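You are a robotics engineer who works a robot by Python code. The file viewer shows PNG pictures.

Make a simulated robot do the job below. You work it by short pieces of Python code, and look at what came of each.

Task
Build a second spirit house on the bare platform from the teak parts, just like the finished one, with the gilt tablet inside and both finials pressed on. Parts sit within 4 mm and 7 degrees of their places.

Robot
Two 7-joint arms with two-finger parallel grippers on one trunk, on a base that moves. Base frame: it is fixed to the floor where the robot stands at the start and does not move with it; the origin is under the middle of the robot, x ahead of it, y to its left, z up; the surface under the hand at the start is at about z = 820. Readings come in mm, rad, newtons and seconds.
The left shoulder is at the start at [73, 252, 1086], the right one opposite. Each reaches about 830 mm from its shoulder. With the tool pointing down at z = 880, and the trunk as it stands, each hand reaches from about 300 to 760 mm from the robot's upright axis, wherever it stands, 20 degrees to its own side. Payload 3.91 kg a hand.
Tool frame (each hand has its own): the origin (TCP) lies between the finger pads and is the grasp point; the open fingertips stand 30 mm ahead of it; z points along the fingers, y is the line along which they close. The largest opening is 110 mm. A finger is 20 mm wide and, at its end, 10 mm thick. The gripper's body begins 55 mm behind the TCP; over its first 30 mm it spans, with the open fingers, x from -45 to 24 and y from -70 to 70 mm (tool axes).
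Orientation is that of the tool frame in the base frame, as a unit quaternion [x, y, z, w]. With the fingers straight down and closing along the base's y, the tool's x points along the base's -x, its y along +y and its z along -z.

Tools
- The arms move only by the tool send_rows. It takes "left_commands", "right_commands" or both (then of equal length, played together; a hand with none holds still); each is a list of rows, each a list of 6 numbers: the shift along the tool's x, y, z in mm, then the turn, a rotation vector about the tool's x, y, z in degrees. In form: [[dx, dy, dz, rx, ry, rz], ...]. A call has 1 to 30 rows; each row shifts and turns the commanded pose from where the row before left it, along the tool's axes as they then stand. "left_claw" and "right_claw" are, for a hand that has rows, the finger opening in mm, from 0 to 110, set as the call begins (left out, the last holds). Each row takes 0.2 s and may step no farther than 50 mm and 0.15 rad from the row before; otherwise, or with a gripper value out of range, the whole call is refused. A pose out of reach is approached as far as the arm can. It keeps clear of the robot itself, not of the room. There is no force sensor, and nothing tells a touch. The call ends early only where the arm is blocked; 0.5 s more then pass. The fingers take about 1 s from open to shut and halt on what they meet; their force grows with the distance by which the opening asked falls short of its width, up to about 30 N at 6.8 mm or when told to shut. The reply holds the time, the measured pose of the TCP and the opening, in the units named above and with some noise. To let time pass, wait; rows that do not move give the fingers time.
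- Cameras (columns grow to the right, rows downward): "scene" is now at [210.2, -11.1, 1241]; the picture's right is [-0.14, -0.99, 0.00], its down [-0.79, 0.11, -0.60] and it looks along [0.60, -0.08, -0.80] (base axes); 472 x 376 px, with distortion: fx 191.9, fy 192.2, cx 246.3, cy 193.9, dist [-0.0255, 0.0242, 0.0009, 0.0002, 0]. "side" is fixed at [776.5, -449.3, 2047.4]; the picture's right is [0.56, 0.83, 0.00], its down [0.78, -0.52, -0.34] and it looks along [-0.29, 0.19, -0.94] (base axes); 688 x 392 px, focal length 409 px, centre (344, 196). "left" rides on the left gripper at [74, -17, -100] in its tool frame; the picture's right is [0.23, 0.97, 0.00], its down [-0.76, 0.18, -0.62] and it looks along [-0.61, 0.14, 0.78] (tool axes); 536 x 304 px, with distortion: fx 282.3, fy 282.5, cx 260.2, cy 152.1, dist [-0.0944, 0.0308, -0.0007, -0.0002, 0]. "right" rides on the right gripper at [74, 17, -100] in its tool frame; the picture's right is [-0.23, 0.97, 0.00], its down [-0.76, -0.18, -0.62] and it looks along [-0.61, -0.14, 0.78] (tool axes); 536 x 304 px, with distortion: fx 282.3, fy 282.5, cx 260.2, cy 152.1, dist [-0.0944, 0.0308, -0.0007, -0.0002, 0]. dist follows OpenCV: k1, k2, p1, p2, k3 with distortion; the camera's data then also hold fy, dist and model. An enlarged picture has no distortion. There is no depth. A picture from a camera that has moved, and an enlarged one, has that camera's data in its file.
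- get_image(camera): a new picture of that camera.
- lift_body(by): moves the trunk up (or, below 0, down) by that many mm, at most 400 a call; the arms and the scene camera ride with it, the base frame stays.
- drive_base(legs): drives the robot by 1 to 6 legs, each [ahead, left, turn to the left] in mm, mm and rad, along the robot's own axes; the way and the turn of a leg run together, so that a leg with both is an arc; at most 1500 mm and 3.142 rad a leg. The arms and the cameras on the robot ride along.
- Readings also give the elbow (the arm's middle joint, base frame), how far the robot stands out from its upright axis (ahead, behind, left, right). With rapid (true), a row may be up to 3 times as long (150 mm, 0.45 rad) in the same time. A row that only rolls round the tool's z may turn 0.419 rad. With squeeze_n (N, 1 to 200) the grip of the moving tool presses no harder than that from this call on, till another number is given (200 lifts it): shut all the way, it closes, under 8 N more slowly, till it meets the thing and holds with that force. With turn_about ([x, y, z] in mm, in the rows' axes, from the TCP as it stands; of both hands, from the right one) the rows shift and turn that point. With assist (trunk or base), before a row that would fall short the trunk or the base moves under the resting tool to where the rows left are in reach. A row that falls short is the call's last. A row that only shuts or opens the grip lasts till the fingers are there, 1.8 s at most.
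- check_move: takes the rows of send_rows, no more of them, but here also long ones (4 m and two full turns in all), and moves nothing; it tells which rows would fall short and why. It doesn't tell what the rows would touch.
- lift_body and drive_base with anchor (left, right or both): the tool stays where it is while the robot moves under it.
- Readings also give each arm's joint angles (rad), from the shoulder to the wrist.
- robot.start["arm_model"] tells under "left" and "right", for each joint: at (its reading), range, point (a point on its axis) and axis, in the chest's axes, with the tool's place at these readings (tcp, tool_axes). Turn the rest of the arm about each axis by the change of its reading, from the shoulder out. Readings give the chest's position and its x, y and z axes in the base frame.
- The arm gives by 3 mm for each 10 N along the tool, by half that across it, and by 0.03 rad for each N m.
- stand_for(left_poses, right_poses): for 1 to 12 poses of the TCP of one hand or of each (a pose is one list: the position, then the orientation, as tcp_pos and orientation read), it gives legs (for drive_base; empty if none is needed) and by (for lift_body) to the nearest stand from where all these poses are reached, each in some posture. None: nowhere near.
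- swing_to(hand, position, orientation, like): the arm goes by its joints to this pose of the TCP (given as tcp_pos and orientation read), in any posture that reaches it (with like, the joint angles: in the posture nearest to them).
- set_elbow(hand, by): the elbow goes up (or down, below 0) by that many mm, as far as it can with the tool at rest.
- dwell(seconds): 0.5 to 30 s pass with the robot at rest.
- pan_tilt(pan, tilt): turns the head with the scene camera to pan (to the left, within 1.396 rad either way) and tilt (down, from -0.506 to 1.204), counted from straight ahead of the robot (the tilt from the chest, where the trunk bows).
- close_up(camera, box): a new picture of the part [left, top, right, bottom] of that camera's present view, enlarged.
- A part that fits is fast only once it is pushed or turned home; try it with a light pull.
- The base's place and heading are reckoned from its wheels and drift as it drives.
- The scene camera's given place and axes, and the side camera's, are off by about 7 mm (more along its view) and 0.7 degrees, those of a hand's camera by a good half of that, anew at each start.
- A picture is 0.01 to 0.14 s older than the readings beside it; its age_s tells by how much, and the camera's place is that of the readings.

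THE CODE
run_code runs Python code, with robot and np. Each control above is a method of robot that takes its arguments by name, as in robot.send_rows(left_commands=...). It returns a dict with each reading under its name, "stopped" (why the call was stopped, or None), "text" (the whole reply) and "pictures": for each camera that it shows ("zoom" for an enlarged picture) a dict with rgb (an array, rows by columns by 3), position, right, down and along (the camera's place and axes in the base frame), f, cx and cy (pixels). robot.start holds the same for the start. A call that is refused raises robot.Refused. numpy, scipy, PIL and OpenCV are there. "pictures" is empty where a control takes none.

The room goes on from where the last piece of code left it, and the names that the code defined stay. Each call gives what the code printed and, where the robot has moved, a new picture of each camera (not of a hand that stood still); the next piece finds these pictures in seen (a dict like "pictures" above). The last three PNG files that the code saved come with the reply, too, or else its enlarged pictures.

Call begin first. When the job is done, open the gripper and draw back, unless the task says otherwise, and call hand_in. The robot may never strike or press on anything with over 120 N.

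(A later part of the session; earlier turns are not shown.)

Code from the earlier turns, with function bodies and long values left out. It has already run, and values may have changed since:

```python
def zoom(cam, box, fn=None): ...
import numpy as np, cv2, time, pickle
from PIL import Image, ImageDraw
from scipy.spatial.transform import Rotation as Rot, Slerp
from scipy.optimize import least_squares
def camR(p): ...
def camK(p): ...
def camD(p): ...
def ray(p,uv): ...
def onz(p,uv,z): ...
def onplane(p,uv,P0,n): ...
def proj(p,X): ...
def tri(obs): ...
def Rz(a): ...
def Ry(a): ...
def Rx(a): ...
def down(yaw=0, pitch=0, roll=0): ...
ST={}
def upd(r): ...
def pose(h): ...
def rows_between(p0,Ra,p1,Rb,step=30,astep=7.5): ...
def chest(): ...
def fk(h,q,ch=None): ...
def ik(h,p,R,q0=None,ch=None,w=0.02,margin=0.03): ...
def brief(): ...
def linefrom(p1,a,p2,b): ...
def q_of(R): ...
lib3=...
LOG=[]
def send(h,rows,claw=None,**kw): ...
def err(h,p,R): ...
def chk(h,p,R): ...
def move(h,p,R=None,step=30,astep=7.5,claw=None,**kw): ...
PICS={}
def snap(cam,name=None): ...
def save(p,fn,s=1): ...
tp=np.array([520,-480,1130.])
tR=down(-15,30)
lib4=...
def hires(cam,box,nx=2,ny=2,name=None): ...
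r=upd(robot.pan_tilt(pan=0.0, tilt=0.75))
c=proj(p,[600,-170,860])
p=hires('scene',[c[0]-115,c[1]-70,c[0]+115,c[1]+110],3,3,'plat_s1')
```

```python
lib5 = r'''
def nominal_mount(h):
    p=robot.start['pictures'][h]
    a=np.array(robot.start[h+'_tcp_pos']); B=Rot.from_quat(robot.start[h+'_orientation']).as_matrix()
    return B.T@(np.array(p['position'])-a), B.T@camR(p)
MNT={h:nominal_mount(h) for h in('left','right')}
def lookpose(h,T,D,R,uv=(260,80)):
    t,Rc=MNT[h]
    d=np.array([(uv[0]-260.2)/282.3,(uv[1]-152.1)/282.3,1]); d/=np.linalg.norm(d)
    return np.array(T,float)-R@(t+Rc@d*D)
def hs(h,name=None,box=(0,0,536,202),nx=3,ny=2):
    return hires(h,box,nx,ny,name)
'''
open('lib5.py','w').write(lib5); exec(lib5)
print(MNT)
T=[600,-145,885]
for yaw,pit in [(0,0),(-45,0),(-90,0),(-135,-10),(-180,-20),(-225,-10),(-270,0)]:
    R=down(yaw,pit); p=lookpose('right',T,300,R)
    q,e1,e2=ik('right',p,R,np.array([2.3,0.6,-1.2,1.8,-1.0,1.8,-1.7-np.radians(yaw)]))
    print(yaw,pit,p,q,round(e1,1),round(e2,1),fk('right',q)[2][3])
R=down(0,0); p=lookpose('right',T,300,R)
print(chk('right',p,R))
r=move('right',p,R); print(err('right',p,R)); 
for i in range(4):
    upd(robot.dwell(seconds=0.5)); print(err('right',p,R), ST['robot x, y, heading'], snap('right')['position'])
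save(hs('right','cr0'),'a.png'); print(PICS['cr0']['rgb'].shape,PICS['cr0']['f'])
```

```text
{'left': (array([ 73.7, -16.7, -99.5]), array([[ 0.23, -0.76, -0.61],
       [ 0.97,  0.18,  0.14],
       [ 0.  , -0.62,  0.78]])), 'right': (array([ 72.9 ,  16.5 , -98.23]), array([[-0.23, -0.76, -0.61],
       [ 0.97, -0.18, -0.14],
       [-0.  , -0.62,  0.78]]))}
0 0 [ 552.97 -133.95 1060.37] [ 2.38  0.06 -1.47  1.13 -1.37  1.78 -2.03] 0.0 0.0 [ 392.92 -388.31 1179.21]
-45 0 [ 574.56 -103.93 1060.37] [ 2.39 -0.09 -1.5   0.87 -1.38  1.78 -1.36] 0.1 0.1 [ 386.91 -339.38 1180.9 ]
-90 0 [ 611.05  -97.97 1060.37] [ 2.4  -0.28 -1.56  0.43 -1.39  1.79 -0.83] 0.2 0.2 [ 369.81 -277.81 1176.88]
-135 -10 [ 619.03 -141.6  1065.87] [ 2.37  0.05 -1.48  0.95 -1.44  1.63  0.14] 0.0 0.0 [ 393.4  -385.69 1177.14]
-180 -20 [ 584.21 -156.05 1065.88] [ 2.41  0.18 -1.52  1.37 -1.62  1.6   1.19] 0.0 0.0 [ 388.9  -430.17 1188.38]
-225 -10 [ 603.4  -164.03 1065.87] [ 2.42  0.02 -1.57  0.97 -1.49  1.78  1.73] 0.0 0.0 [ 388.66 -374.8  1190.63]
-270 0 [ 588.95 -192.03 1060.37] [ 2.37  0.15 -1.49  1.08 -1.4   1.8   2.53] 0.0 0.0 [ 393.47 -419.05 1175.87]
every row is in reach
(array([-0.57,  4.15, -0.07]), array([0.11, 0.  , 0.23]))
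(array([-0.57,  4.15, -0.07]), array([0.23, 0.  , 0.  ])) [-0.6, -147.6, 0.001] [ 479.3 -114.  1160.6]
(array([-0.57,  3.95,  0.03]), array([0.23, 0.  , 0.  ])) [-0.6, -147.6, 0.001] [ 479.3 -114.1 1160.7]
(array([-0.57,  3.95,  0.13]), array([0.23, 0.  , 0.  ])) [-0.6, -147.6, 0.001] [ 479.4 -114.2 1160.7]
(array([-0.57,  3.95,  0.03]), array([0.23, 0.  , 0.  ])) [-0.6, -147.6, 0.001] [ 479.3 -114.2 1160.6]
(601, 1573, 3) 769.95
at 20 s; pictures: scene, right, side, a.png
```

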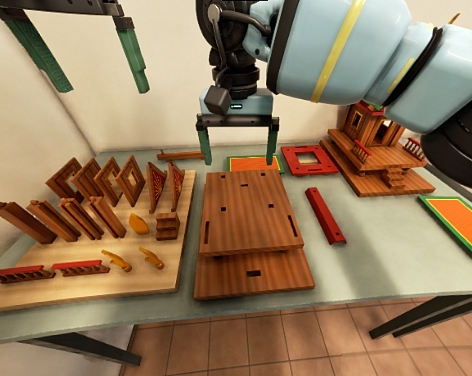

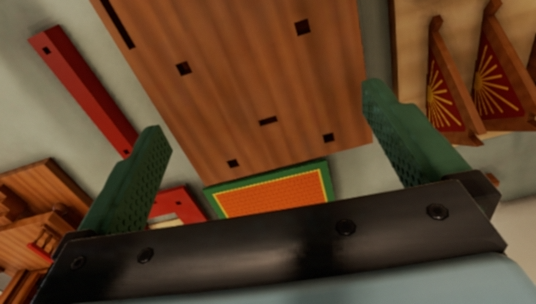

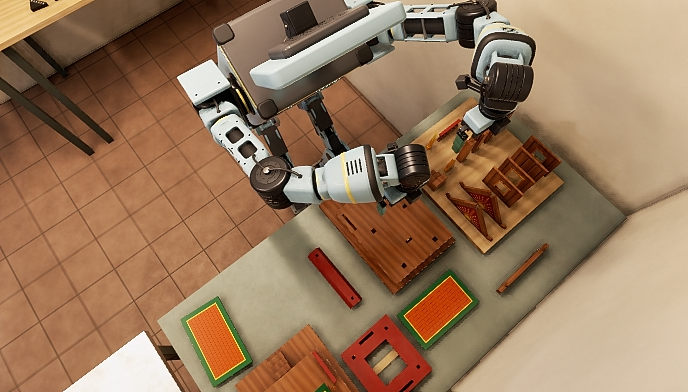

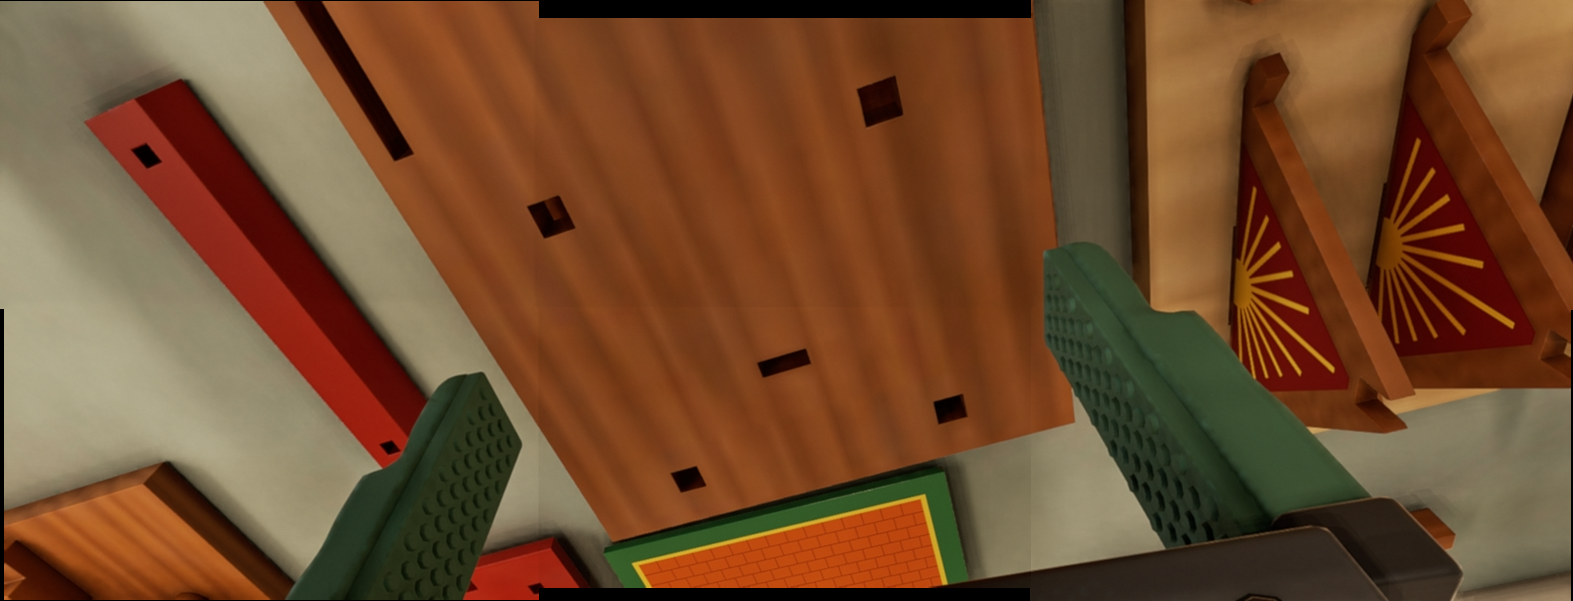

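```python
lib4 = r'''
def hires(cam,box,nx=2,ny=2,name=None,ov=0.04):
    """mosaic of enlarged pictures -> one undistorted pinhole picture"""
    l,t,r_,b=box; tiles=[]
    base=robot.get_image(camera=cam)['pictures'][cam]; Hh,Ww=base['rgb'].shape[:2]
    dx=(r_-l)/nx; dy=(b-t)/ny
    for j in range(ny):
        for i in range(nx):
            bx=[max(0,l+dx*(i-ov)),max(0,t+dy*(j-ov)),min(Ww,l+dx*(i+1+ov)),min(Hh,t+dy*(j+1+ov))]
            tiles.append(robot.close_up(camera=cam,box=[float(x) for x in bx])['pictures']['zoom'])
    f=float(np.median([z['f'] for z in tiles]))
    xs=[];ys=[]
    for z in tiles:
        h,w=z['rgb'].shape[:2]
        xs+=[(0-z['cx'])/z['f'],(w-1-z['cx'])/z['f']]; ys+=[(0-z['cy'])/z['f'],(h-1-z['cy'])/z['f']]
    cx=-min(xs)*f; cy=-min(ys)*f; W=int((max(xs)-min(xs))*f)+1; H=int((max(ys)-min(ys))*f)+1
    acc=np.zeros((H,W,3),np.float32); wt=np.zeros((H,W),np.float32)
    for z in tiles:
        s=f/z['f']; M=np.array([[s,0,cx-s*z['cx']],[0,s,cy-s*z['cy']]])
        h,w=z['rgb'].shape[:2]
        im=z['rgb'].astype(np.float32)
        yy,xx=np.mgrid[4:h:8,4:w:8]
        uv,_=cv2.projectPoints(np.c_[(xx.ravel()-z['cx'])/z['f'],(yy.ravel()-z['cy'])/z['f'],np.ones(xx.size)],np.zeros(3),np.zeros(3),camK(base),camD(base)); uv=uv.reshape(-1,2).round().astype(int)
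        ok=(uv[:,0]>=0)&(uv[:,0]<Ww)&(uv[:,1]>=0)&(uv[:,1]<Hh)
        if ok.sum()>50:
            g=base['rgb'][uv[ok,1],uv[ok,0]].astype(float).mean(0)/np.maximum(im[yy.ravel()[ok],xx.ravel()[ok]].mean(0),1)
            im=im*np.clip(g,0.6,1.6).astype(np.float32)
        yy,xx=np.mgrid[0:h,0:w]; m=(np.minimum(np.minimum(xx,w-1-xx),np.minimum(yy,h-1-yy))+0.01).astype(np.float32)**2
        a=cv2.warpAffine(im,M,(W,H),flags=cv2.INTER_CUBIC,borderMode=cv2.BORDER_REPLICATE); mm=cv2.warpAffine(m,M,(W,H))
        acc+=a*mm[...,None]; wt+=mm
    p={k:np.mean([z[k] for z in tiles],axis=0) for k in('position','right','down','along')}
    p.update(rgb=np.clip(acc/np.maximum(wt,1e-6)[...,None],0,255).astype(np.uint8),valid=wt>0.5,f=f,cx=cx,cy=cy,cam=cam,base=list(ST['robot x, y, heading']))
    p['tcps']={h:pose(h) for h in('left','right')}; p['open']={h:ST[h+'_opening'] for h in('left','right')}
    if cam in('left','right'): p['tcp']=pose(cam); p['q']=ST[cam+'_joint angles']
    if name: PICS[name]=p
    return p
def settle(t=0.5): return upd(robot.dwell(seconds=t))
def goto(h,p,R=None,tol=0.3,atol=0.15,n=3,**kw):
    if R is None: R=pose(h)[1]
    r=move(h,p,R,**kw)
    if r['stopped']: return r
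    for i in range(n):
        e,a=err(h,p,R)
        if np.linalg.norm(e)<tol and np.linalg.norm(a)<atol: break
        if np.linalg.norm(e)>12 or np.linalg.norm(a)>4: print('far off',e,a); break
        r=move(h,p,R)
        if r['stopped']: break
    return r
'''
open('lib4.py','w').write(lib4); exec(lib4)
T=[590,-150,885]
k=0
for yaw,pit,D in [(0,0,330),(-45,5,290),(-90,0,300),(-135,-10,300),(-180,-20,330),(-180,0,280),(-225,-10,300),(-270,0,300)]:
    R=down(yaw,pit); p=lookpose('right',T,D,R)
    t=chk('right',p,R)
    if 'every row' not in t: print(yaw,t); continue
    goto('right',p,R); settle(); 
    P=hs('right','cr%d'%k); k+=1
    a,B=pose('right')
    print(yaw,err('right',p,R),B.T@(P['position']-a),ST['robot x, y, heading'],ST['chest position'],np.array(ST['right_joint angles']), fk('right',ST['right_joint angles'])[0]-a)
save(np.vstack([cv2.resize(PICS['cr%d'%i]['rgb'],(786,300)) for i in range(4)]),'a.png')
save(np.vstack([cv2.resize(PICS['cr%d'%i]['rgb'],(786,300)) for i in range(4,k)]),'b.png')
```

```text
0 (array([0.72, 0.5 , 1.17]), array([0.23, 0.  , 0.  ])) [ 73.5   15.99 -98.24] [-0.6, -147.6, 0.001] [55.8, -149.9, 1093.9] [ 2.47  0.08 -1.5   1.19 -1.27  1.78 -1.98] [ 0.05 -1.66 -0.79]
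-45 (array([ 0.1 , -0.42,  0.13]), array([-0.14,  0.34, -0.09])) [ 73.55  16.79 -99.29] [-0.6, -147.6, 0.001] [55.8, -149.8, 1093.9] [ 2.45 -0.07 -1.62  1.03 -1.33  1.72 -1.25] [-0.36 -0.15 -0.71]
-90 right hand would fall short: row 2 (row 2: the arm would meet the robot's body; short by 8.0 mm and 0.14 rad; the last pose is in reach with the trunk moved by 50.0 mm; with assist the robot looks for a place from which the rows are in reach)
-135 (array([ 0.67, -1.4 , -0.17]), array([0.39, 0.1 , 0.23])) [ 73.6   17.16 -99.94] [-0.6, -147.6, 0.001] [55.2, -148.9, 1098.2] [ 2.47  0.09 -1.68  1.04 -1.24  1.52  0.15] [-0.98  0.22  0.22]
-180 (array([-0.92,  0.6 , -0.29]), array([-0.06, -0.28,  0.34])) [ 73.86  17.33 -99.76] [-0.6, -147.6, 0.001] [56.0, -149.6, 1097.3] [ 2.67  0.18 -1.8   1.39 -1.33  1.42  1.16] [ 0.75 -1.18 -0.08]
-180 (array([-1.13,  0.01,  1.67]), array([-0.46, -0.11, -0.  ])) [ 73.9   17.88 -97.91] [-0.6, -147.6, 0.001] [56.0, -149.7, 1097.3] [ 2.44 -0.08 -1.8   0.69 -1.17  1.68  0.75] [ 0.41 -1.29 -1.08]
-225 (array([ 1.2 , -0.67, -0.47]), array([ 0.37, -0.09,  0.04])) [  73.84   16.86 -100.6 ] [-0.6, -147.6, 0.001] [56.0, -149.7, 1097.3] [ 2.59  0.03 -1.88  1.06 -1.18  1.6   1.73] [ 0.68 -0.88  0.79]
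-270 (array([-0.45, -0.97, -0.07]), array([-0.08, -0.08, -0.  ])) [ 73.24  14.36 -98.12] [-0.6, -147.6, 0.001] [54.5, -148.8, 1095.7] [ 2.62  0.15 -1.93  1.15 -1.    1.55  2.47] [ 0.83  0.18 -0.49]
at 49 s; pictures: scene, right, side, a.png, b.png
```

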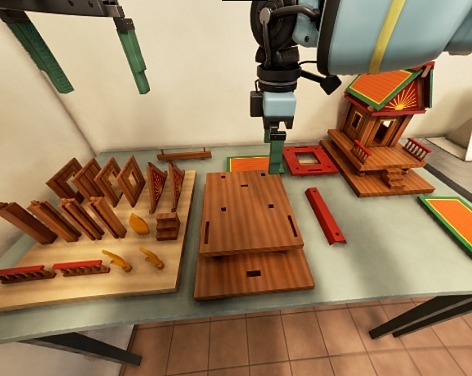

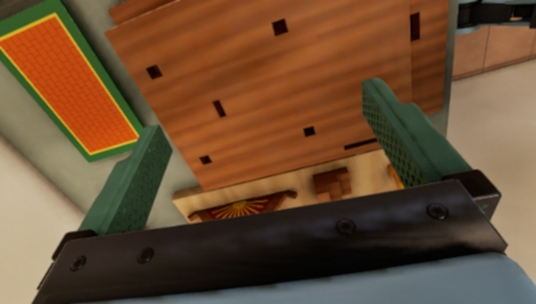

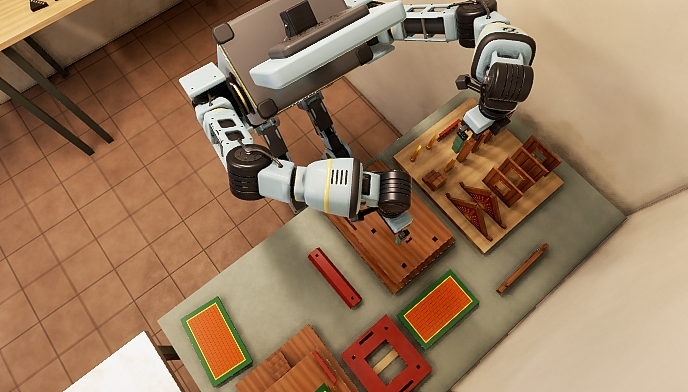

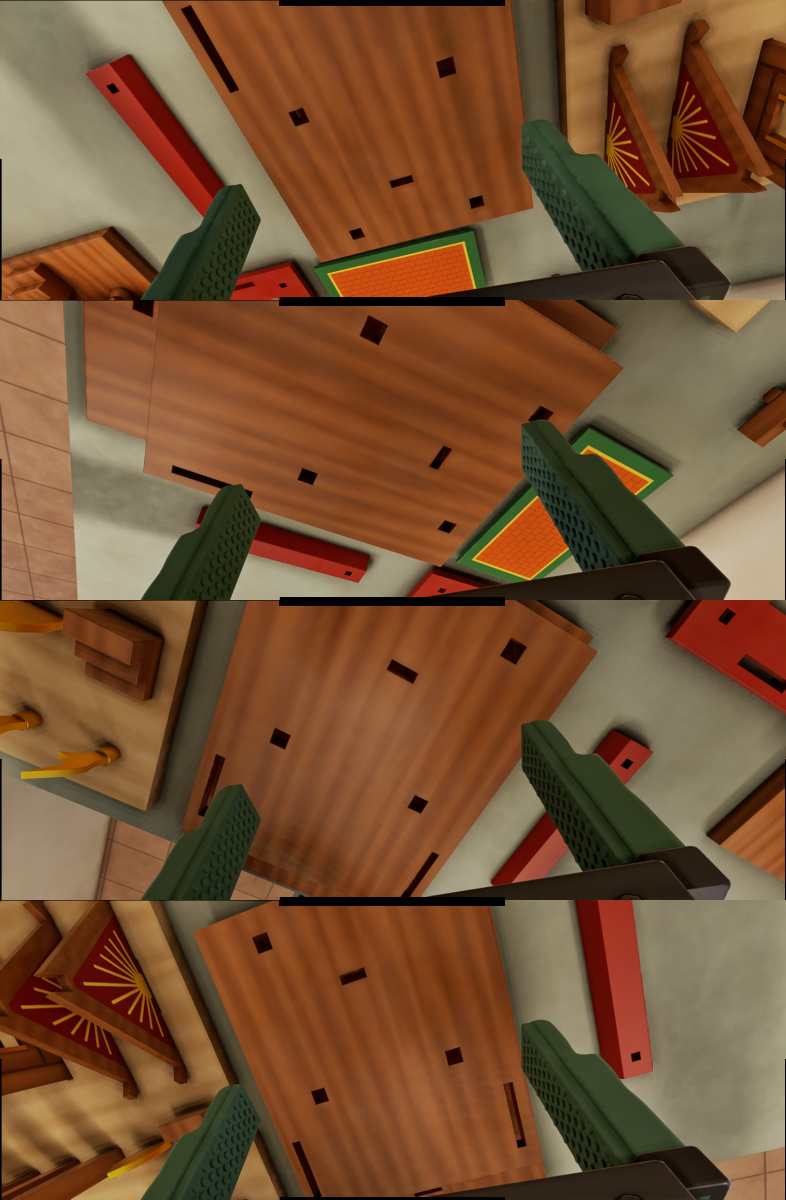

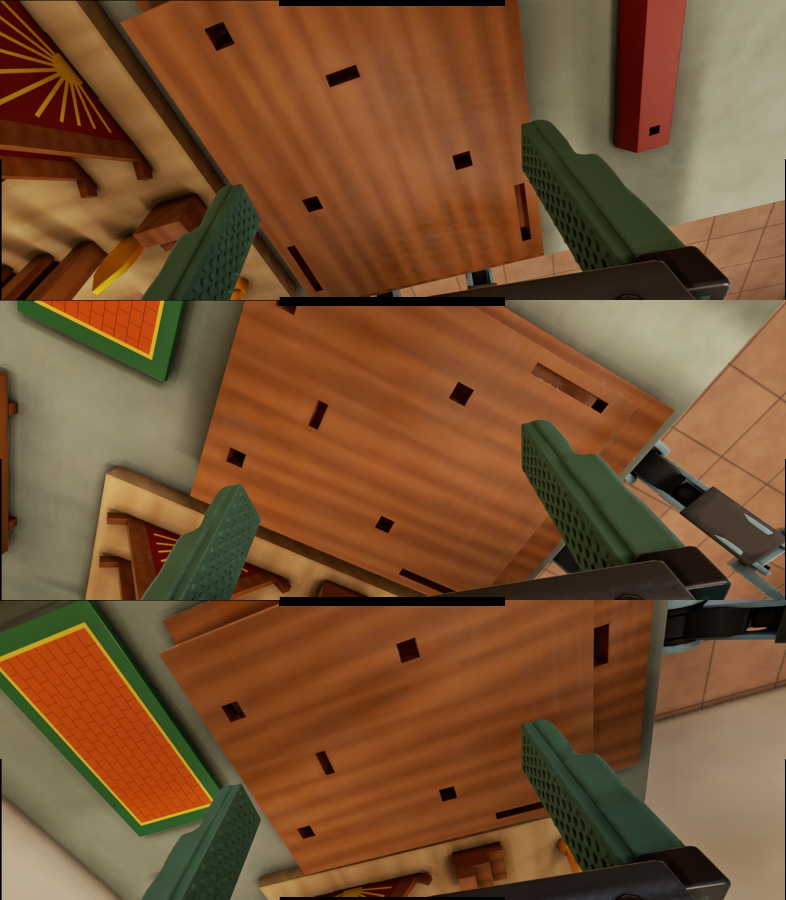

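```python
def hc(n,u,v):
    P=PICS[n]; h,w=P['rgb'].shape[:2]; return (P,((u+.5)*w/786-.5,(v+.5)*h/300-.5))
pts={'FR':[('cr0',298,117),('cr4',462,160),('cr6',408,50)],'FL':[('cr0',446,66),('cr4',312,204),('cr6',448,193)],
'BL':[('cr0',476,202),('cr4',219,36),('cr6',306,232)],'BR':[('cr0',357,234),('cr6',233,111),('cr2',513,51)],'TB':[('cr0',401,181),('cr4',343,75),('cr6',324,162)]}
H={}
for k,v in pts.items():
    H[k],res=tri([hc(*x) for x in v]); print(k,H[k],res)
c=np.mean([H[k] for k in('FR','FL','BL','BR')],0); d=(H['BL']+H['BR']-H['FL']-H['FR'])/2
yaw=np.degrees(np.arctan2(d[1],d[0])); print(c,yaw)
P=PICS['plat_s1']
for nm,uv in dict(deckBL=(420,240),deckBR=(851,216),deckFL=(374,729),deckFR=(1015,674),FL1=(506,452),FL2=(538,473),FR=(813,442),BL=(520,264),tb1=(629,313),tb2=(673,321),rl1=(414,537),rl2=(427,673),rr1=(932,499),rr2=(958,629)).items():
    print(nm,Rz(-yaw)@(onz(P,uv,c[2])-c))
```

```text
FR [ 561.23 -205.15  908.27] [2.81 2.77 1.46]
FL [549.77 -91.64 906.97] [2.23 2.53 1.92]
BL [672.42 -80.67 909.27] [1.83 1.93 1.29]
BR [ 682.09 -193.82  910.91] [0.55 1.72 1.79]
TB [ 636.05 -141.37  908.2 ] [1.81 2.11 1.69]
[ 616.38 -142.82  908.86] 5.23428972319257
deckBL [ 78.59 106.32   0.  ]
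deckBR [  79.03 -109.03    0.  ]
deckFL [-187.8   105.64    0.  ]
deckFR [-186.84 -109.13    0.  ]
FL1 [-68.    63.41   0.  ]
FL2 [-80.54  50.72   0.  ]
FR [-73.84 -60.92   0.  ]
BL [54.88 57.39  0.  ]
tb1 [13.85  7.87  0.  ]
tb2 [  6.44 -11.62   0.  ]
rl1 [-108.58   97.63    0.  ]
rl2 [-168.22   89.56    0.  ]
rr1 [-108.03 -101.25    0.  ]
rr2 [-167.38  -94.85    0.  ]
at 49 s; pictures: none, as the robot has not moved
```

```python
lib6 = r'''
from scipy.ndimage import map_coordinates
def prep(P):
    if '_g' not in P:
        im=P['rgb'].astype(np.float32)
        P['_g']=cv2.GaussianBlur(im,(0,0),0.9)
        h,w=im.shape[:2]
        bad=~P['valid'] if 'valid' in P else np.zeros((h,w),bool)
        P['_bad0']=cv2.dilate(bad.astype(np.uint8),np.ones((7,7)))>0
        g=P['_g']; green=((g[...,1]>g[...,0]*1.25)&(g[...,1]>g[...,2]*0.95))
        green=cv2.morphologyEx(green.astype(np.uint8),cv2.MORPH_CLOSE,np.ones((15,15)))>0
        if P.get('cam') in('left','right'):
            yy,xx=np.mgrid[0:h,0:w]; d=np.dstack([(xx-P['cx'])/P['f'],(yy-P['cy'])/P['f'],np.ones((h,w))])@MNT[P['cam']][1].T
            # beyond the edge of the gripper body (tool x=24,z=-55)
            P['_body']=(d[...,0]/np.maximum(d[...,2],1e-3))<-1.05
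        else: P['_body']=np.zeros((h,w),bool)
        P['_bad0']|=P['_body']
        P['_bad']=P['_bad0']|(cv2.dilate(green.astype(np.uint8),np.ones((13,13)))>0)
    return P
def pj(P,C,X):
    o,R=C; Xc=(X-o)@R
    return np.c_[P['f']*Xc[:,0]/Xc[:,2]+P['cx'],P['f']*Xc[:,1]/Xc[:,2]+P['cy']]
def find_edges(P,C,segs,rad=6,gap=7,thr=3.0,occ=None,usegreen=True,trim=2.5,sig=None):
    """returns seg index, fraction, found pixel, normal"""
    prep(P); g=P['_g']; h,w=g.shape[:2]; bad=P['_bad'] if usegreen else P['_bad0']
    segs=np.asarray(segs,float); A=pj(P,C,segs[:,0]); B=pj(P,C,segs[:,1]); I=[];F=[]
    za=(segs[:,0]-C[0])@C[1][:,2]; zb=(segs[:,1]-C[0])@C[1][:,2]
    for i in range(len(segs)):
        if min(za[i],zb[i])<10: continue
        L=np.linalg.norm(B[i]-A[i])
        if L<2*trim+2: continue
        n=int(np.clip(L/gap,2,30)); f=np.linspace(trim/L,1-trim/L,n+2)[1:-1]
        I+=[i]*n; F+=list(f)
    I=np.array(I,int);F=np.array(F)
    if len(I)==0: return I,F,np.zeros((0,2)),np.zeros((0,2))
    X=segs[I,0]+(segs[I,1]-segs[I,0])*F[:,None]; U=pj(P,C,X)
    T=(B-A)[I]; T/=np.linalg.norm(T,axis=1,keepdims=True); N=np.c_[-T[:,1],T[:,0]]
    ok=(U[:,0]>rad+3)&(U[:,0]<w-rad-4)&(U[:,1]>rad+3)&(U[:,1]<h-rad-4)
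    ok[ok]&=~bad[U[ok,1].astype(int),U[ok,0].astype(int)]
    if occ is not None: ok&=~occ(C[0],X)
    I,F,U,T,N=I[ok],F[ok],U[ok],T[ok],N[ok]
    if len(I)==0: return I,F,U,N
    s=np.arange(-rad-1,rad+1.01,0.5); prof=0
    for t in(-1.5,0,1.5):
        Q=U[:,None]+N[:,None]*s[None,:,None]+T[:,None]*t
        prof=prof+np.stack([map_coordinates(g[...,c],[Q[...,1],Q[...,0]],order=1) for c in range(3)],-1)/3
    d=np.linalg.norm(prof[:,2:]-prof[:,:-2],axis=-1); s=s[1:-1]
    pk=np.zeros_like(d,bool); pk[:,1:-1]=(d[:,1:-1]>=d[:,:-2])&(d[:,1:-1]>=d[:,2:])
    sc=np.where(pk,d,0)*np.exp(-0.5*(s/(sig or rad*0.8))**2)
    j=np.clip(sc.argmax(1),1,len(s)-2); r=np.arange(len(j))
    den=d[r,j-1]-2*d[r,j]+d[r,j+1]; off=np.where(den<-1e-6,0.5*(d[r,j-1]-d[r,j+1])/np.minimum(den,-1e-6),0)
    ok=(d[r,j]>thr)&pk[r,j]
    V=U+N*(s[j]+0.5*np.clip(off,-1,1))[:,None]
    return I[ok],F[ok],V[ok],N[ok]
def efit(x0,views,segf,camf,rads=(14,8,4,3),prior=None,occ=None,fs=0.5,**kw):
    """segf(x,k)->segments, camf(x,k)->(o,R); occ(x,k)->function"""
    x=np.array(x0,float)
    for rad in rads:
        E=[find_edges(P,camf(x,k),segf(x,k),rad,occ=None if occ is None else occ(x,k),**kw) for k,P in enumerate(views)]
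        def res(x,pr=True):
            out=[]
            for k,P in enumerate(views):
                I,F,V,N=E[k]
                if len(I)==0: out.append(np.zeros(0)); continue
                S=np.asarray(segf(x,k),float); X=S[I,0]+(S[I,1]-S[I,0])*F[:,None]
                out.append(((pj(P,camf(x,k),X)-V)*N).sum(1))
            if not pr: return out
            if prior is not None: out.append(prior(x))
            return np.concatenate(out)
        s=least_squares(res,x,loss='cauchy',f_scale=max(fs,rad/6),x_scale=1.0,max_nfev=40); x=s.x
    R=res(x,False)
    info=[(len(r),round(float(np.median(np.abs(r))),2) if len(r) else None,round(float(np.mean(np.abs(r)<1)),2) if len(r) else None) for r in R]
    try: sd=np.sqrt(np.diag(np.linalg.pinv(s.jac.T@s.jac)))*0.5
    except Exception: sd=None
    return x,info,sd
def overlay(P,C,segs,col=(0,255,255),im=None,occ=None,s=1):
    if im is None: im=P['rgb'].copy() if s==1 else cv2.resize(P['rgb'],None,fx=s,fy=s,interpolation=cv2.INTER_CUBIC)
    for a,b in np.asarray(segs,float):
        X=a+(b-a)*np.linspace(0,1,2 if occ is None else 21)[:,None]
        if ((X-C[0])@C[1][:,2]).min()<5: continue
        U=(pj(P,C,X)+0.5)*s-0.5; v=np.ones(len(X),bool) if occ is None else ~occ(C[0],X)
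        for i in range(len(X)-1):
            if v[i] and v[i+1] and np.abs(U[i:i+2]).max()<1e5: cv2.line(im,tuple((U[i]*16).astype(int).tolist()),tuple((U[i+1]*16).astype(int).tolist()),col,1,cv2.LINE_AA,4)
    return im
def rect(cx,cy,sx,sy,z):
    c=np.array([[cx-sx/2,cy-sy/2,z],[cx+sx/2,cy-sy/2,z],[cx+sx/2,cy+sy/2,z],[cx-sx/2,cy+sy/2,z]])
    return [[c[i],c[(i+1)%4]] for i in range(4)]
def rv(v): return Rot.from_rotvec(np.radians(v)).as_matrix()
def tf(S,o,R): return np.asarray(S,float)@R.T+np.asarray(o,float)
def rawC(P): return np.array(P['position'],float),camR(P)
'''
open('lib6.py','w').write(lib6); exec(lib6)
def deck_segs(g):
    a,b,s,tx,tsx,tsy,rx,ry,rsx,rsy,xb,xf,wy=g
    S=[]
    for i in(-1,1):
        for j in(-1,1): S+=rect(i*a,j*b,s,s,0)
    S+=rect(tx,0,tsx,tsy,0)
    for j in(-1,1): S+=rect(rx,j*ry,rsx,rsy,0)
    S+=rect((xb+xf)/2,0,xb-xf,2*wy,0)
    return np.array(S)
g0=[61,57,13,19.7,8,20,-125,92,58,8,84,-175,105]
views=[PICS['cr%d'%i] for i in range(7)]
ims=[]
for P in views[:1]+views[4:5]:
    ims.append(overlay(P,rawC(P),tf(deck_segs(g0),c,Rz(yaw))))
save(np.vstack([i[:590,:1560] for i in ims]),'a.png')
```

```text
at 49 s; pictures: a.png
```

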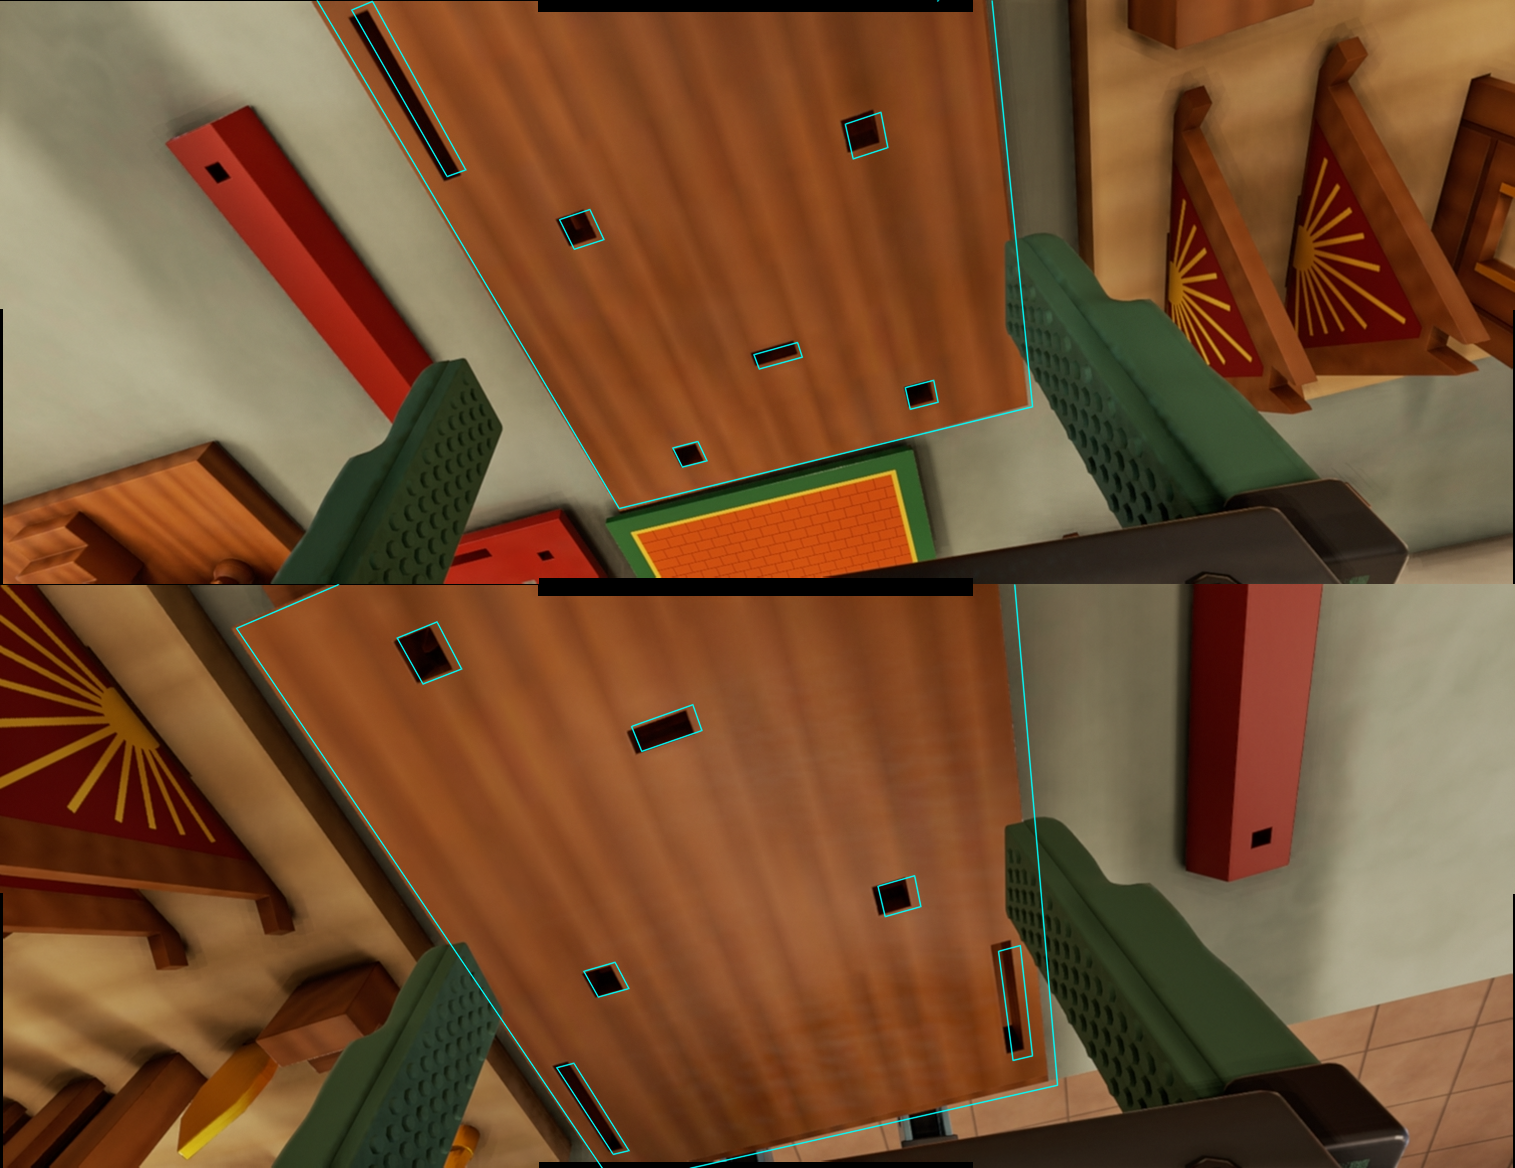

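```python
def camc(P,c6):
    o,R=rawC(P); return o+R@c6[:3], R@rv(c6[3:6])
x0=np.r_[c,yaw,g0,np.zeros(6)]
segf=lambda x,k: tf(deck_segs(x[4:17]),x[:3],Rz(x[3]))
camf=lambda x,k: camc(views[k],x[17:23])
x,info,sd=efit(x0,views,segf,camf,rads=(12,10,7,5,4,3))
print(x[:4],x[4:17],x[17:],info,sd)
# free per-view poses
xs=[]
for k,P in enumerate(views):
    y,inf,s_=efit(x[17:23],[P],lambda y,k:segf(x,0),lambda y,k:camc(P,y),rads=(6,4,3))
    print(k,y,inf,s_)
```

```text
[ 617.5  -143.32  893.7     3.29] [  64.18   59.12   12.42   19.84    7.57   20.39 -128.27   95.73   60.01    7.61   89.18 -177.4   108.38] [ 4.   -6.24 -0.43  0.05 -0.83  2.07] [(176, 0.29, 0.89), (196, 0.34, 0.75), (145, 0.42, 0.83), (147, 1.77, 0.45), (183, 0.2, 0.96), (165, 0.51, 0.67), (185, 0.52, 0.65)] [0.07 0.05 0.18 0.08 0.16 0.15 0.05 0.06 0.06 0.13 0.32 0.23 0.2  0.04 0.22 0.44 0.26 0.22 0.24 0.67 0.02 0.05 0.07]
0 [ 4.35 -5.74 -0.01  0.11 -0.94  2.16] [(177, 0.08, 1.0)] [0.46 0.3  0.12 0.05 0.07 0.04]
1 [ 4.68 -6.04 -0.46  0.15 -0.89  1.93] [(195, 0.15, 0.96)] [0.17 0.22 0.06 0.04 0.03 0.02]
2 [ 1.91 -4.19  0.48  0.28 -0.62  2.23] [(181, 0.24, 0.94)] [0.36 0.35 0.09 0.06 0.06 0.04]
3 [ 0.77 -3.52  1.36  0.38 -0.2   2.35] [(181, 0.13, 0.96)] [0.56 0.44 0.09 0.07 0.09 0.03]
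4 [ 3.91 -5.56 -0.34  0.2  -0.82  2.09] [(183, 0.15, 0.97)] [0.24 0.24 0.06 0.05 0.04 0.03]
5 [ 3.67 -4.39  1.08  0.63 -0.79  2.32] [(186, 0.29, 0.98)] [0.33 0.37 0.09 0.07 0.06 0.03]
6 [ 6.32 -4.21 -1.41  0.36 -1.21  1.99] [(186, 0.28, 0.98)] [0.28 0.32 0.1  0.06 0.05 0.02]
at 49 s; pictures: none, as the robot has not moved
```

```python
def view(h,p,R,name,**kw):
    t=chk(h,p,R)
    if 'every row' not in t: print(name,t); return None
    r=move(h,p,R); 
    if r['stopped']: return None
    settle(); return hs(h,name,**kw)
k=7
for T,yaw_,pit,rol,D in [([590,-150,900],-270,20,0,330),([590,-150,900],-270,-35,0,330),([600,-150,900],-200,-45,0,380),([580,-150,900],-180,-40,0,230),([560,-150,900],-180,-20,25,300),([560,-150,900],-170,-20,-20,260),([580,-150,900],-90,-25,0,300),([580,-150,900],-20,25,0,360),([600,-150,900],0,15,20,250),([580,-150,900],-10,5,-15,230)]:
    R=down(yaw_,pit,rol); p=lookpose('right',T,D,R)
    P=view('right',p,R,'cr%d'%k)
    print(k,p,P is not None)
    if P is not None: k+=1
print(k)
save(np.vstack([cv2.resize(PICS['cr%d'%i]['rgb'],(524,200)) for i in range(7,k)]),'a.png')
```

```text
7 [ 576.2  -274.8  1070.32] True
cr8 right hand would fall short: row 2, 3 (row 2: the arm would meet the robot's body; short by 7.0 mm and 0.035 rad; no clear posture reaches the last pose from here; it does with the base 141.0 mm ahead and 141.0 to the left; with assist the robot looks for a place from which the rows are in reach)
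8 [ 576.2   -82.07 1099.92] False
8 [ 481.2  -126.34 1131.46] True
9 [ 522.9  -154.62  997.68] True
cr10 right hand would fall short: row 2 (row 2: the arm would meet the robot's body; short by 16.0 mm and 0.087 rad; the last pose is in reach with the trunk moved by 100.0 mm; with assist the robot looks for a place from which the rows are in reach)
10 [ 548.24  -85.9  1069.82] False
10 [ 555.06 -206.14 1030.89] True
11 [ 591.05 -181.49 1078.81] True
12 [ 433.81  -79.17 1078.52] True
13 [ 541.75 -188.32 1012.92] True
14 [ 557.96 -112.27 1004.47] True
15
at 68 s; pictures: scene, right, side, a.png
```

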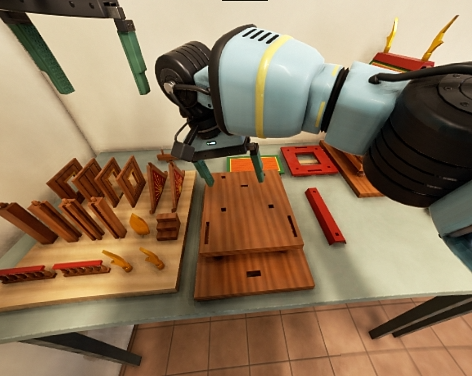

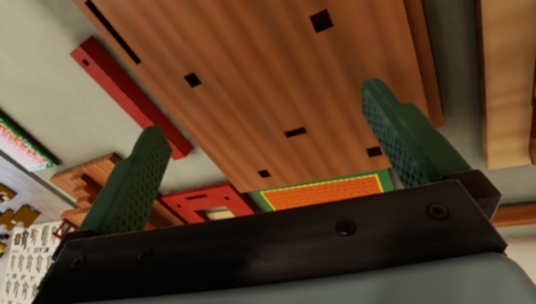

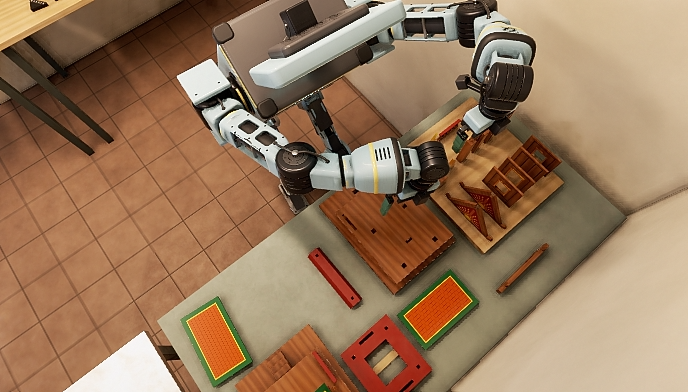

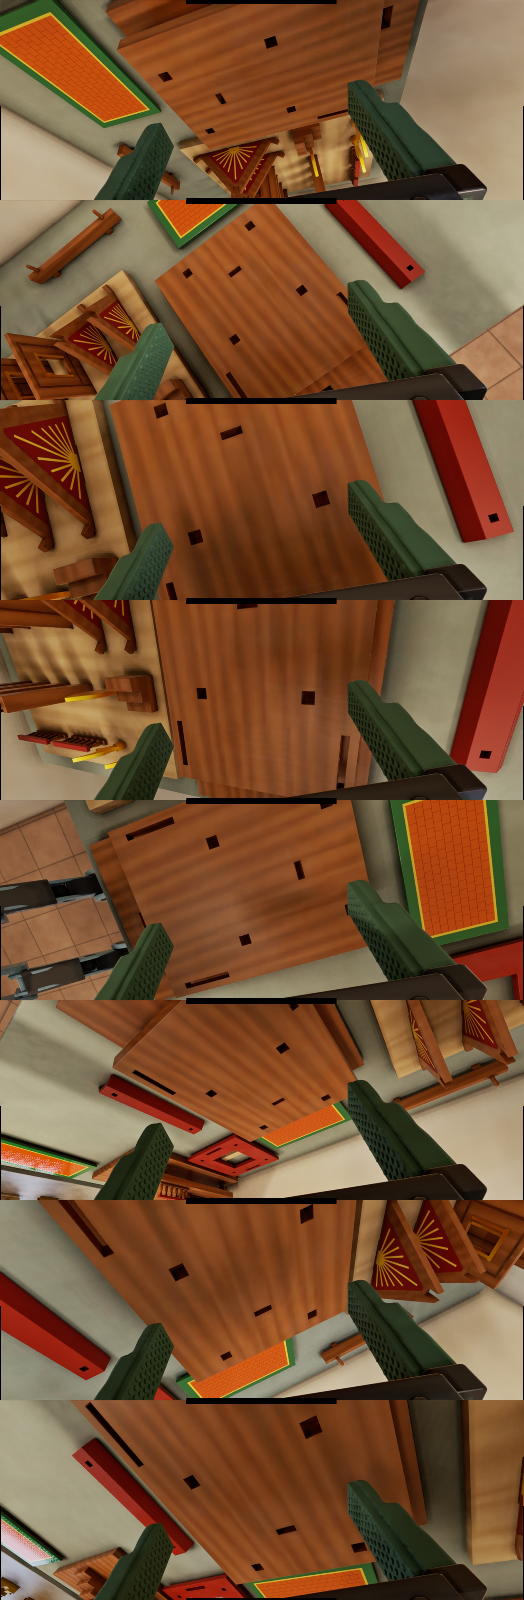

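```python
views=[PICS['cr%d'%i] for i in range(15)]
g1=x[4:17].copy(); xold=x.copy()
def pnp(P,g,inits):
    best=None
    for (o,yw,c6,sc_) in inits:
        C=camc(P,c6); Rh=Rz(yw); C0=(Rh.T@(C[0]-o)*sc_,Rh.T@C[1])
        cf=lambda y,k:(C0[0]+C0[1]@y[:3],C0[1]@rv(y[3:]))
        y,inf,s_=efit(np.zeros(6),[P],lambda y,k:deck_segs(g),cf,rads=(16,12,8,5,3),prior=lambda y:y*np.array([.05,.05,.05,.3,.3,.3]))
        sco=inf[0][0]*inf[0][2]
        if best is None or sco>best[0]: best=(sco,cf(y,0),inf)
    return best
inits=[(xold[:3],xold[3],xold[17:],1.0),(c,yaw,np.zeros(6),64.18/61),((xold[:3]+c)/2,(xold[3]+yaw)/2,xold[17:]/2,1.025)]
CH=[]
for k,P in enumerate(views):
    b=pnp(P,g1,inits); CH.append(b[1]); print(k,b[2])
```

```text
0 [(177, 0.08, 1.0)]
1 [(195, 0.15, 0.96)]
2 [(181, 0.24, 0.94)]
3 [(181, 0.13, 0.96)]
4 [(183, 0.15, 0.97)]
5 [(186, 0.29, 0.98)]
6 [(186, 0.28, 0.98)]
7 [(182, 0.24, 0.99)]
8 [(174, 0.25, 1.0)]
9 [(126, 0.19, 1.0)]
10 [(164, 0.29, 0.98)]
11 [(217, 0.18, 1.0)]
12 [(192, 0.21, 1.0)]
13 [(185, 0.15, 0.98)]
14 [(198, 0.15, 1.0)]
at 68 s; pictures: none, as the robot has not moved
```

```python
n=len(views)
cf=lambda y,k:(CH[k][0]+CH[k][1]@y[13+6*k:16+6*k],CH[k][1]@rv(y[16+6*k:19+6*k]))
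t=time.time()
y,info,sd=efit(np.r_[g1,np.zeros(6*n)],views,lambda y,k:deck_segs(y[:13]),cf,rads=(3,),prior=lambda y:np.array([(y[1]-g1[1])*100]))
print(y[:13],info,time.time()-t)
g2=y[:13].copy(); CH2=[cf(y,k) for k in range(n)]
def handeye(src,CH2,views,fix=None):
    def res(z,raw=False):
        out=[]
        for P,C in zip(views,CH2):
            o,R=src(P); o2=o+R@z[5:8]; R2=R@rv(z[8:11])
            ow=z[:3]+Rz(z[3])@C[0]*z[4]; Rw=Rz(z[3])@C[1]
            # compare at a point 200 mm in front of the camera
            out.append(np.r_[(o2+R2[:,2]*200)-(ow+Rw[:,2]*200),np.degrees(Rot.from_matrix(R2@Rw.T).as_rotvec())*(1 if raw else 5)])
        return np.array(out) if raw else np.concatenate(out)
    s=least_squares(res,np.r_[c,yaw,1,np.zeros(6)],loss='soft_l1')
    return s.x,res(s.x,True),np.sqrt(np.diag(np.linalg.inv(s.jac.T@s.jac)))
z,r_,sd=handeye(rawC,CH2,views); print(z,sd); print(r_, r_.std(0))
def tcpC(P):
    a,B=P['tcp']; return a+B@np.array([74,17,-100.]),B@MNT['right'][1]
z2,r2,sd=handeye(tcpC,CH2,views); print(z2); print(r2, r2.std(0))
```

```text
[  64.07   59.12   12.4    19.7     7.52   20.37 -128.19   95.62   59.87    7.58   88.6  -177.42  108.35] [(177, 0.09, 1.0), (195, 0.18, 0.99), (181, 0.14, 0.94), (181, 0.11, 1.0), (183, 0.15, 0.99), (184, 0.18, 0.99), (186, 0.11, 0.99), (182, 0.16, 0.99), (174, 0.12, 1.0), (126, 0.1, 1.0), (164, 0.23, 0.97), (217, 0.11, 1.0), (191, 0.2, 1.0), (185, 0.18, 0.99), (198, 0.11, 1.0)] 8.11277961730957
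[ 617.6  -141.97  897.9     5.45    1.01   -0.4    -2.13   -7.22    0.24    0.36    0.34] [0.42 0.32 0.92 0.14 0.01 0.43 0.83 2.39 0.06 0.09 0.12]
[[-0.02 -0.14 -0.65  0.03  0.08  0.12]
 [-0.52 -0.49 -0.17 -0.03  0.06 -0.1 ]
 [ 0.75 -0.43 -0.29  0.02 -0.04 -0.01]
 [ 0.22  0.08  0.05  0.05 -0.03 -0.09]
 [ 0.15  0.24 -0.23  0.13  0.   -0.06]
 [-0.27  0.58  1.15  0.11 -0.05  0.08]
 [ 0.75 -0.11 -1.56  0.07 -0.    0.02]
 [-0.1   0.47 -0.23  0.07  0.03  0.08]
 [-0.63  0.52  1.59 -0.    0.19 -0.03]
 [ 0.17 -0.92 -0.11  0.12  0.11  0.07]
 [-0.02 -0.26 -1.    0.02 -0.1  -0.2 ]
 [-0.23 -0.18  0.55  0.03 -0.15 -0.06]
 [ 0.62  0.25 -0.15  0.02  0.03 -0.03]
 [-0.03  0.15  0.28 -0.04  0.04  0.16]
 [-0.75  0.11  1.64  0.1  -0.07  0.05]] [0.45 0.4  0.85 0.05 0.08 0.09]
[ 616.96 -141.84  898.55    5.44    1.01   -0.46   -1.77   -6.5     0.25    0.21    0.35]
[[ 0.51  0.55  0.89  0.13  0.03 -0.  ]
 [ 0.03 -0.14 -0.13  0.08  0.11  0.01]
 [ 1.07 -0.26 -0.63  0.05 -0.06 -0.04]
 [ 0.03  0.39 -0.02  0.04  0.08 -0.08]
 [ 0.48  0.97  1.37  0.07 -0.02 -0.03]
 [ 0.23  0.65  0.19  0.12 -0.03  0.03]
 [-1.02 -0.77 -0.12  0.03  0.02 -0.06]
 [-0.6  -0.34 -0.16  0.1  -0.04  0.1 ]
 [-0.17 -0.96  0.31  0.14  0.29 -0.01]
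 [-0.13  0.28  0.26  0.17  0.12  0.09]
 [-0.85  0.07  0.08 -0.01 -0.14 -0.06]
 [-0.75  0.02 -0.48  0.04 -0.12  0.06]
 [ 0.35  0.04 -1.06 -0.04 -0.02 -0.04]
 [ 0.11 -0.11 -0.26  0.    0.04  0.19]
 [ 0.48 -0.38  0.09  0.21  0.07 -0.03]] [0.56 0.5  0.56 0.07 0.1  0.07]
at 68 s; pictures: none, as the robot has not moved
```

```python
def grip(h,o,**kw):
    r=send(h,[[0,0,0,0,0,0]],claw=o,**kw); return r
move('right',[520,-330,1060],down(-10,0))
for o in(110,70,30,0):
    grip('right',o); settle()
    P=hires('right',(110,40,430,222),2,2,'fr%d'%o); print(o,ST['right_opening'],P['rgb'].shape,P['f'])
save(np.hstack([PICS['fr110']['rgb'],PICS['fr70']['rgb']]),'a.png')
save(np.hstack([PICS['fr30']['rgb'],PICS['fr0']['rgb']]),'b.png')
```

```text
110 110.0 (589, 1036, 3) 840.5
70 70.2 (589, 1036, 3) 840.5
30 30.0 (589, 1036, 3) 840.5
0 0.0 (589, 1036, 3) 840.5
at 75 s; pictures: scene, right, side
```

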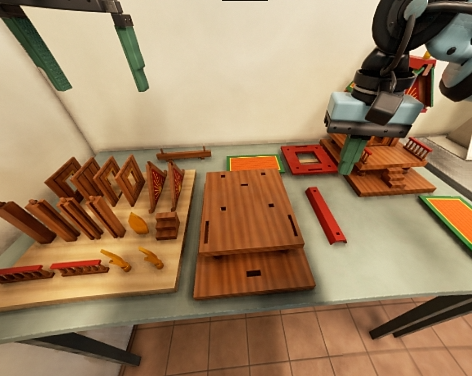

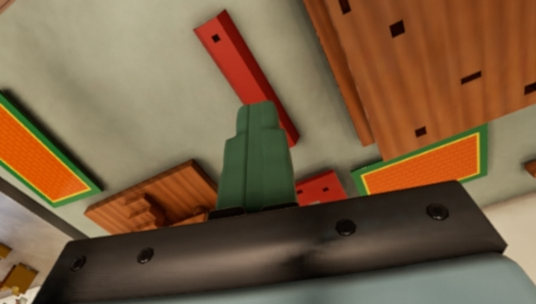

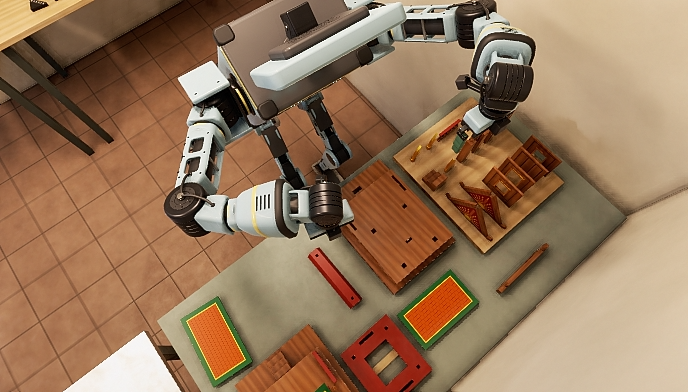

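```python
def toolC(h,c6):
    t=np.array([74,17 if h=='right' else -17,-100.]); R=MNT[h][1]
    return t+R@c6[:3],R@rv(c6[3:])
def fing(o,w=10,zt=30):
    S=[]
    for s in(-1,1):
        y=s*o/2
        S+=[[[w,y,zt],[-w,y,zt]],[[w,y,zt],[w,y,-30]],[[-w,y,zt],[-w,y,-30]],[[w,y,zt],[w,y+s*10,zt]]]
    return np.array(S,float)
ims=[overlay(PICS['fr%d'%o],toolC('right',z[5:]),fing(o)) for o in(110,70,30,0)]
save(np.vstack(ims[:2]),'a.png'); save(np.vstack(ims[2:]),'b.png')
```

```text
at 75 s; pictures: a.png, b.png
```

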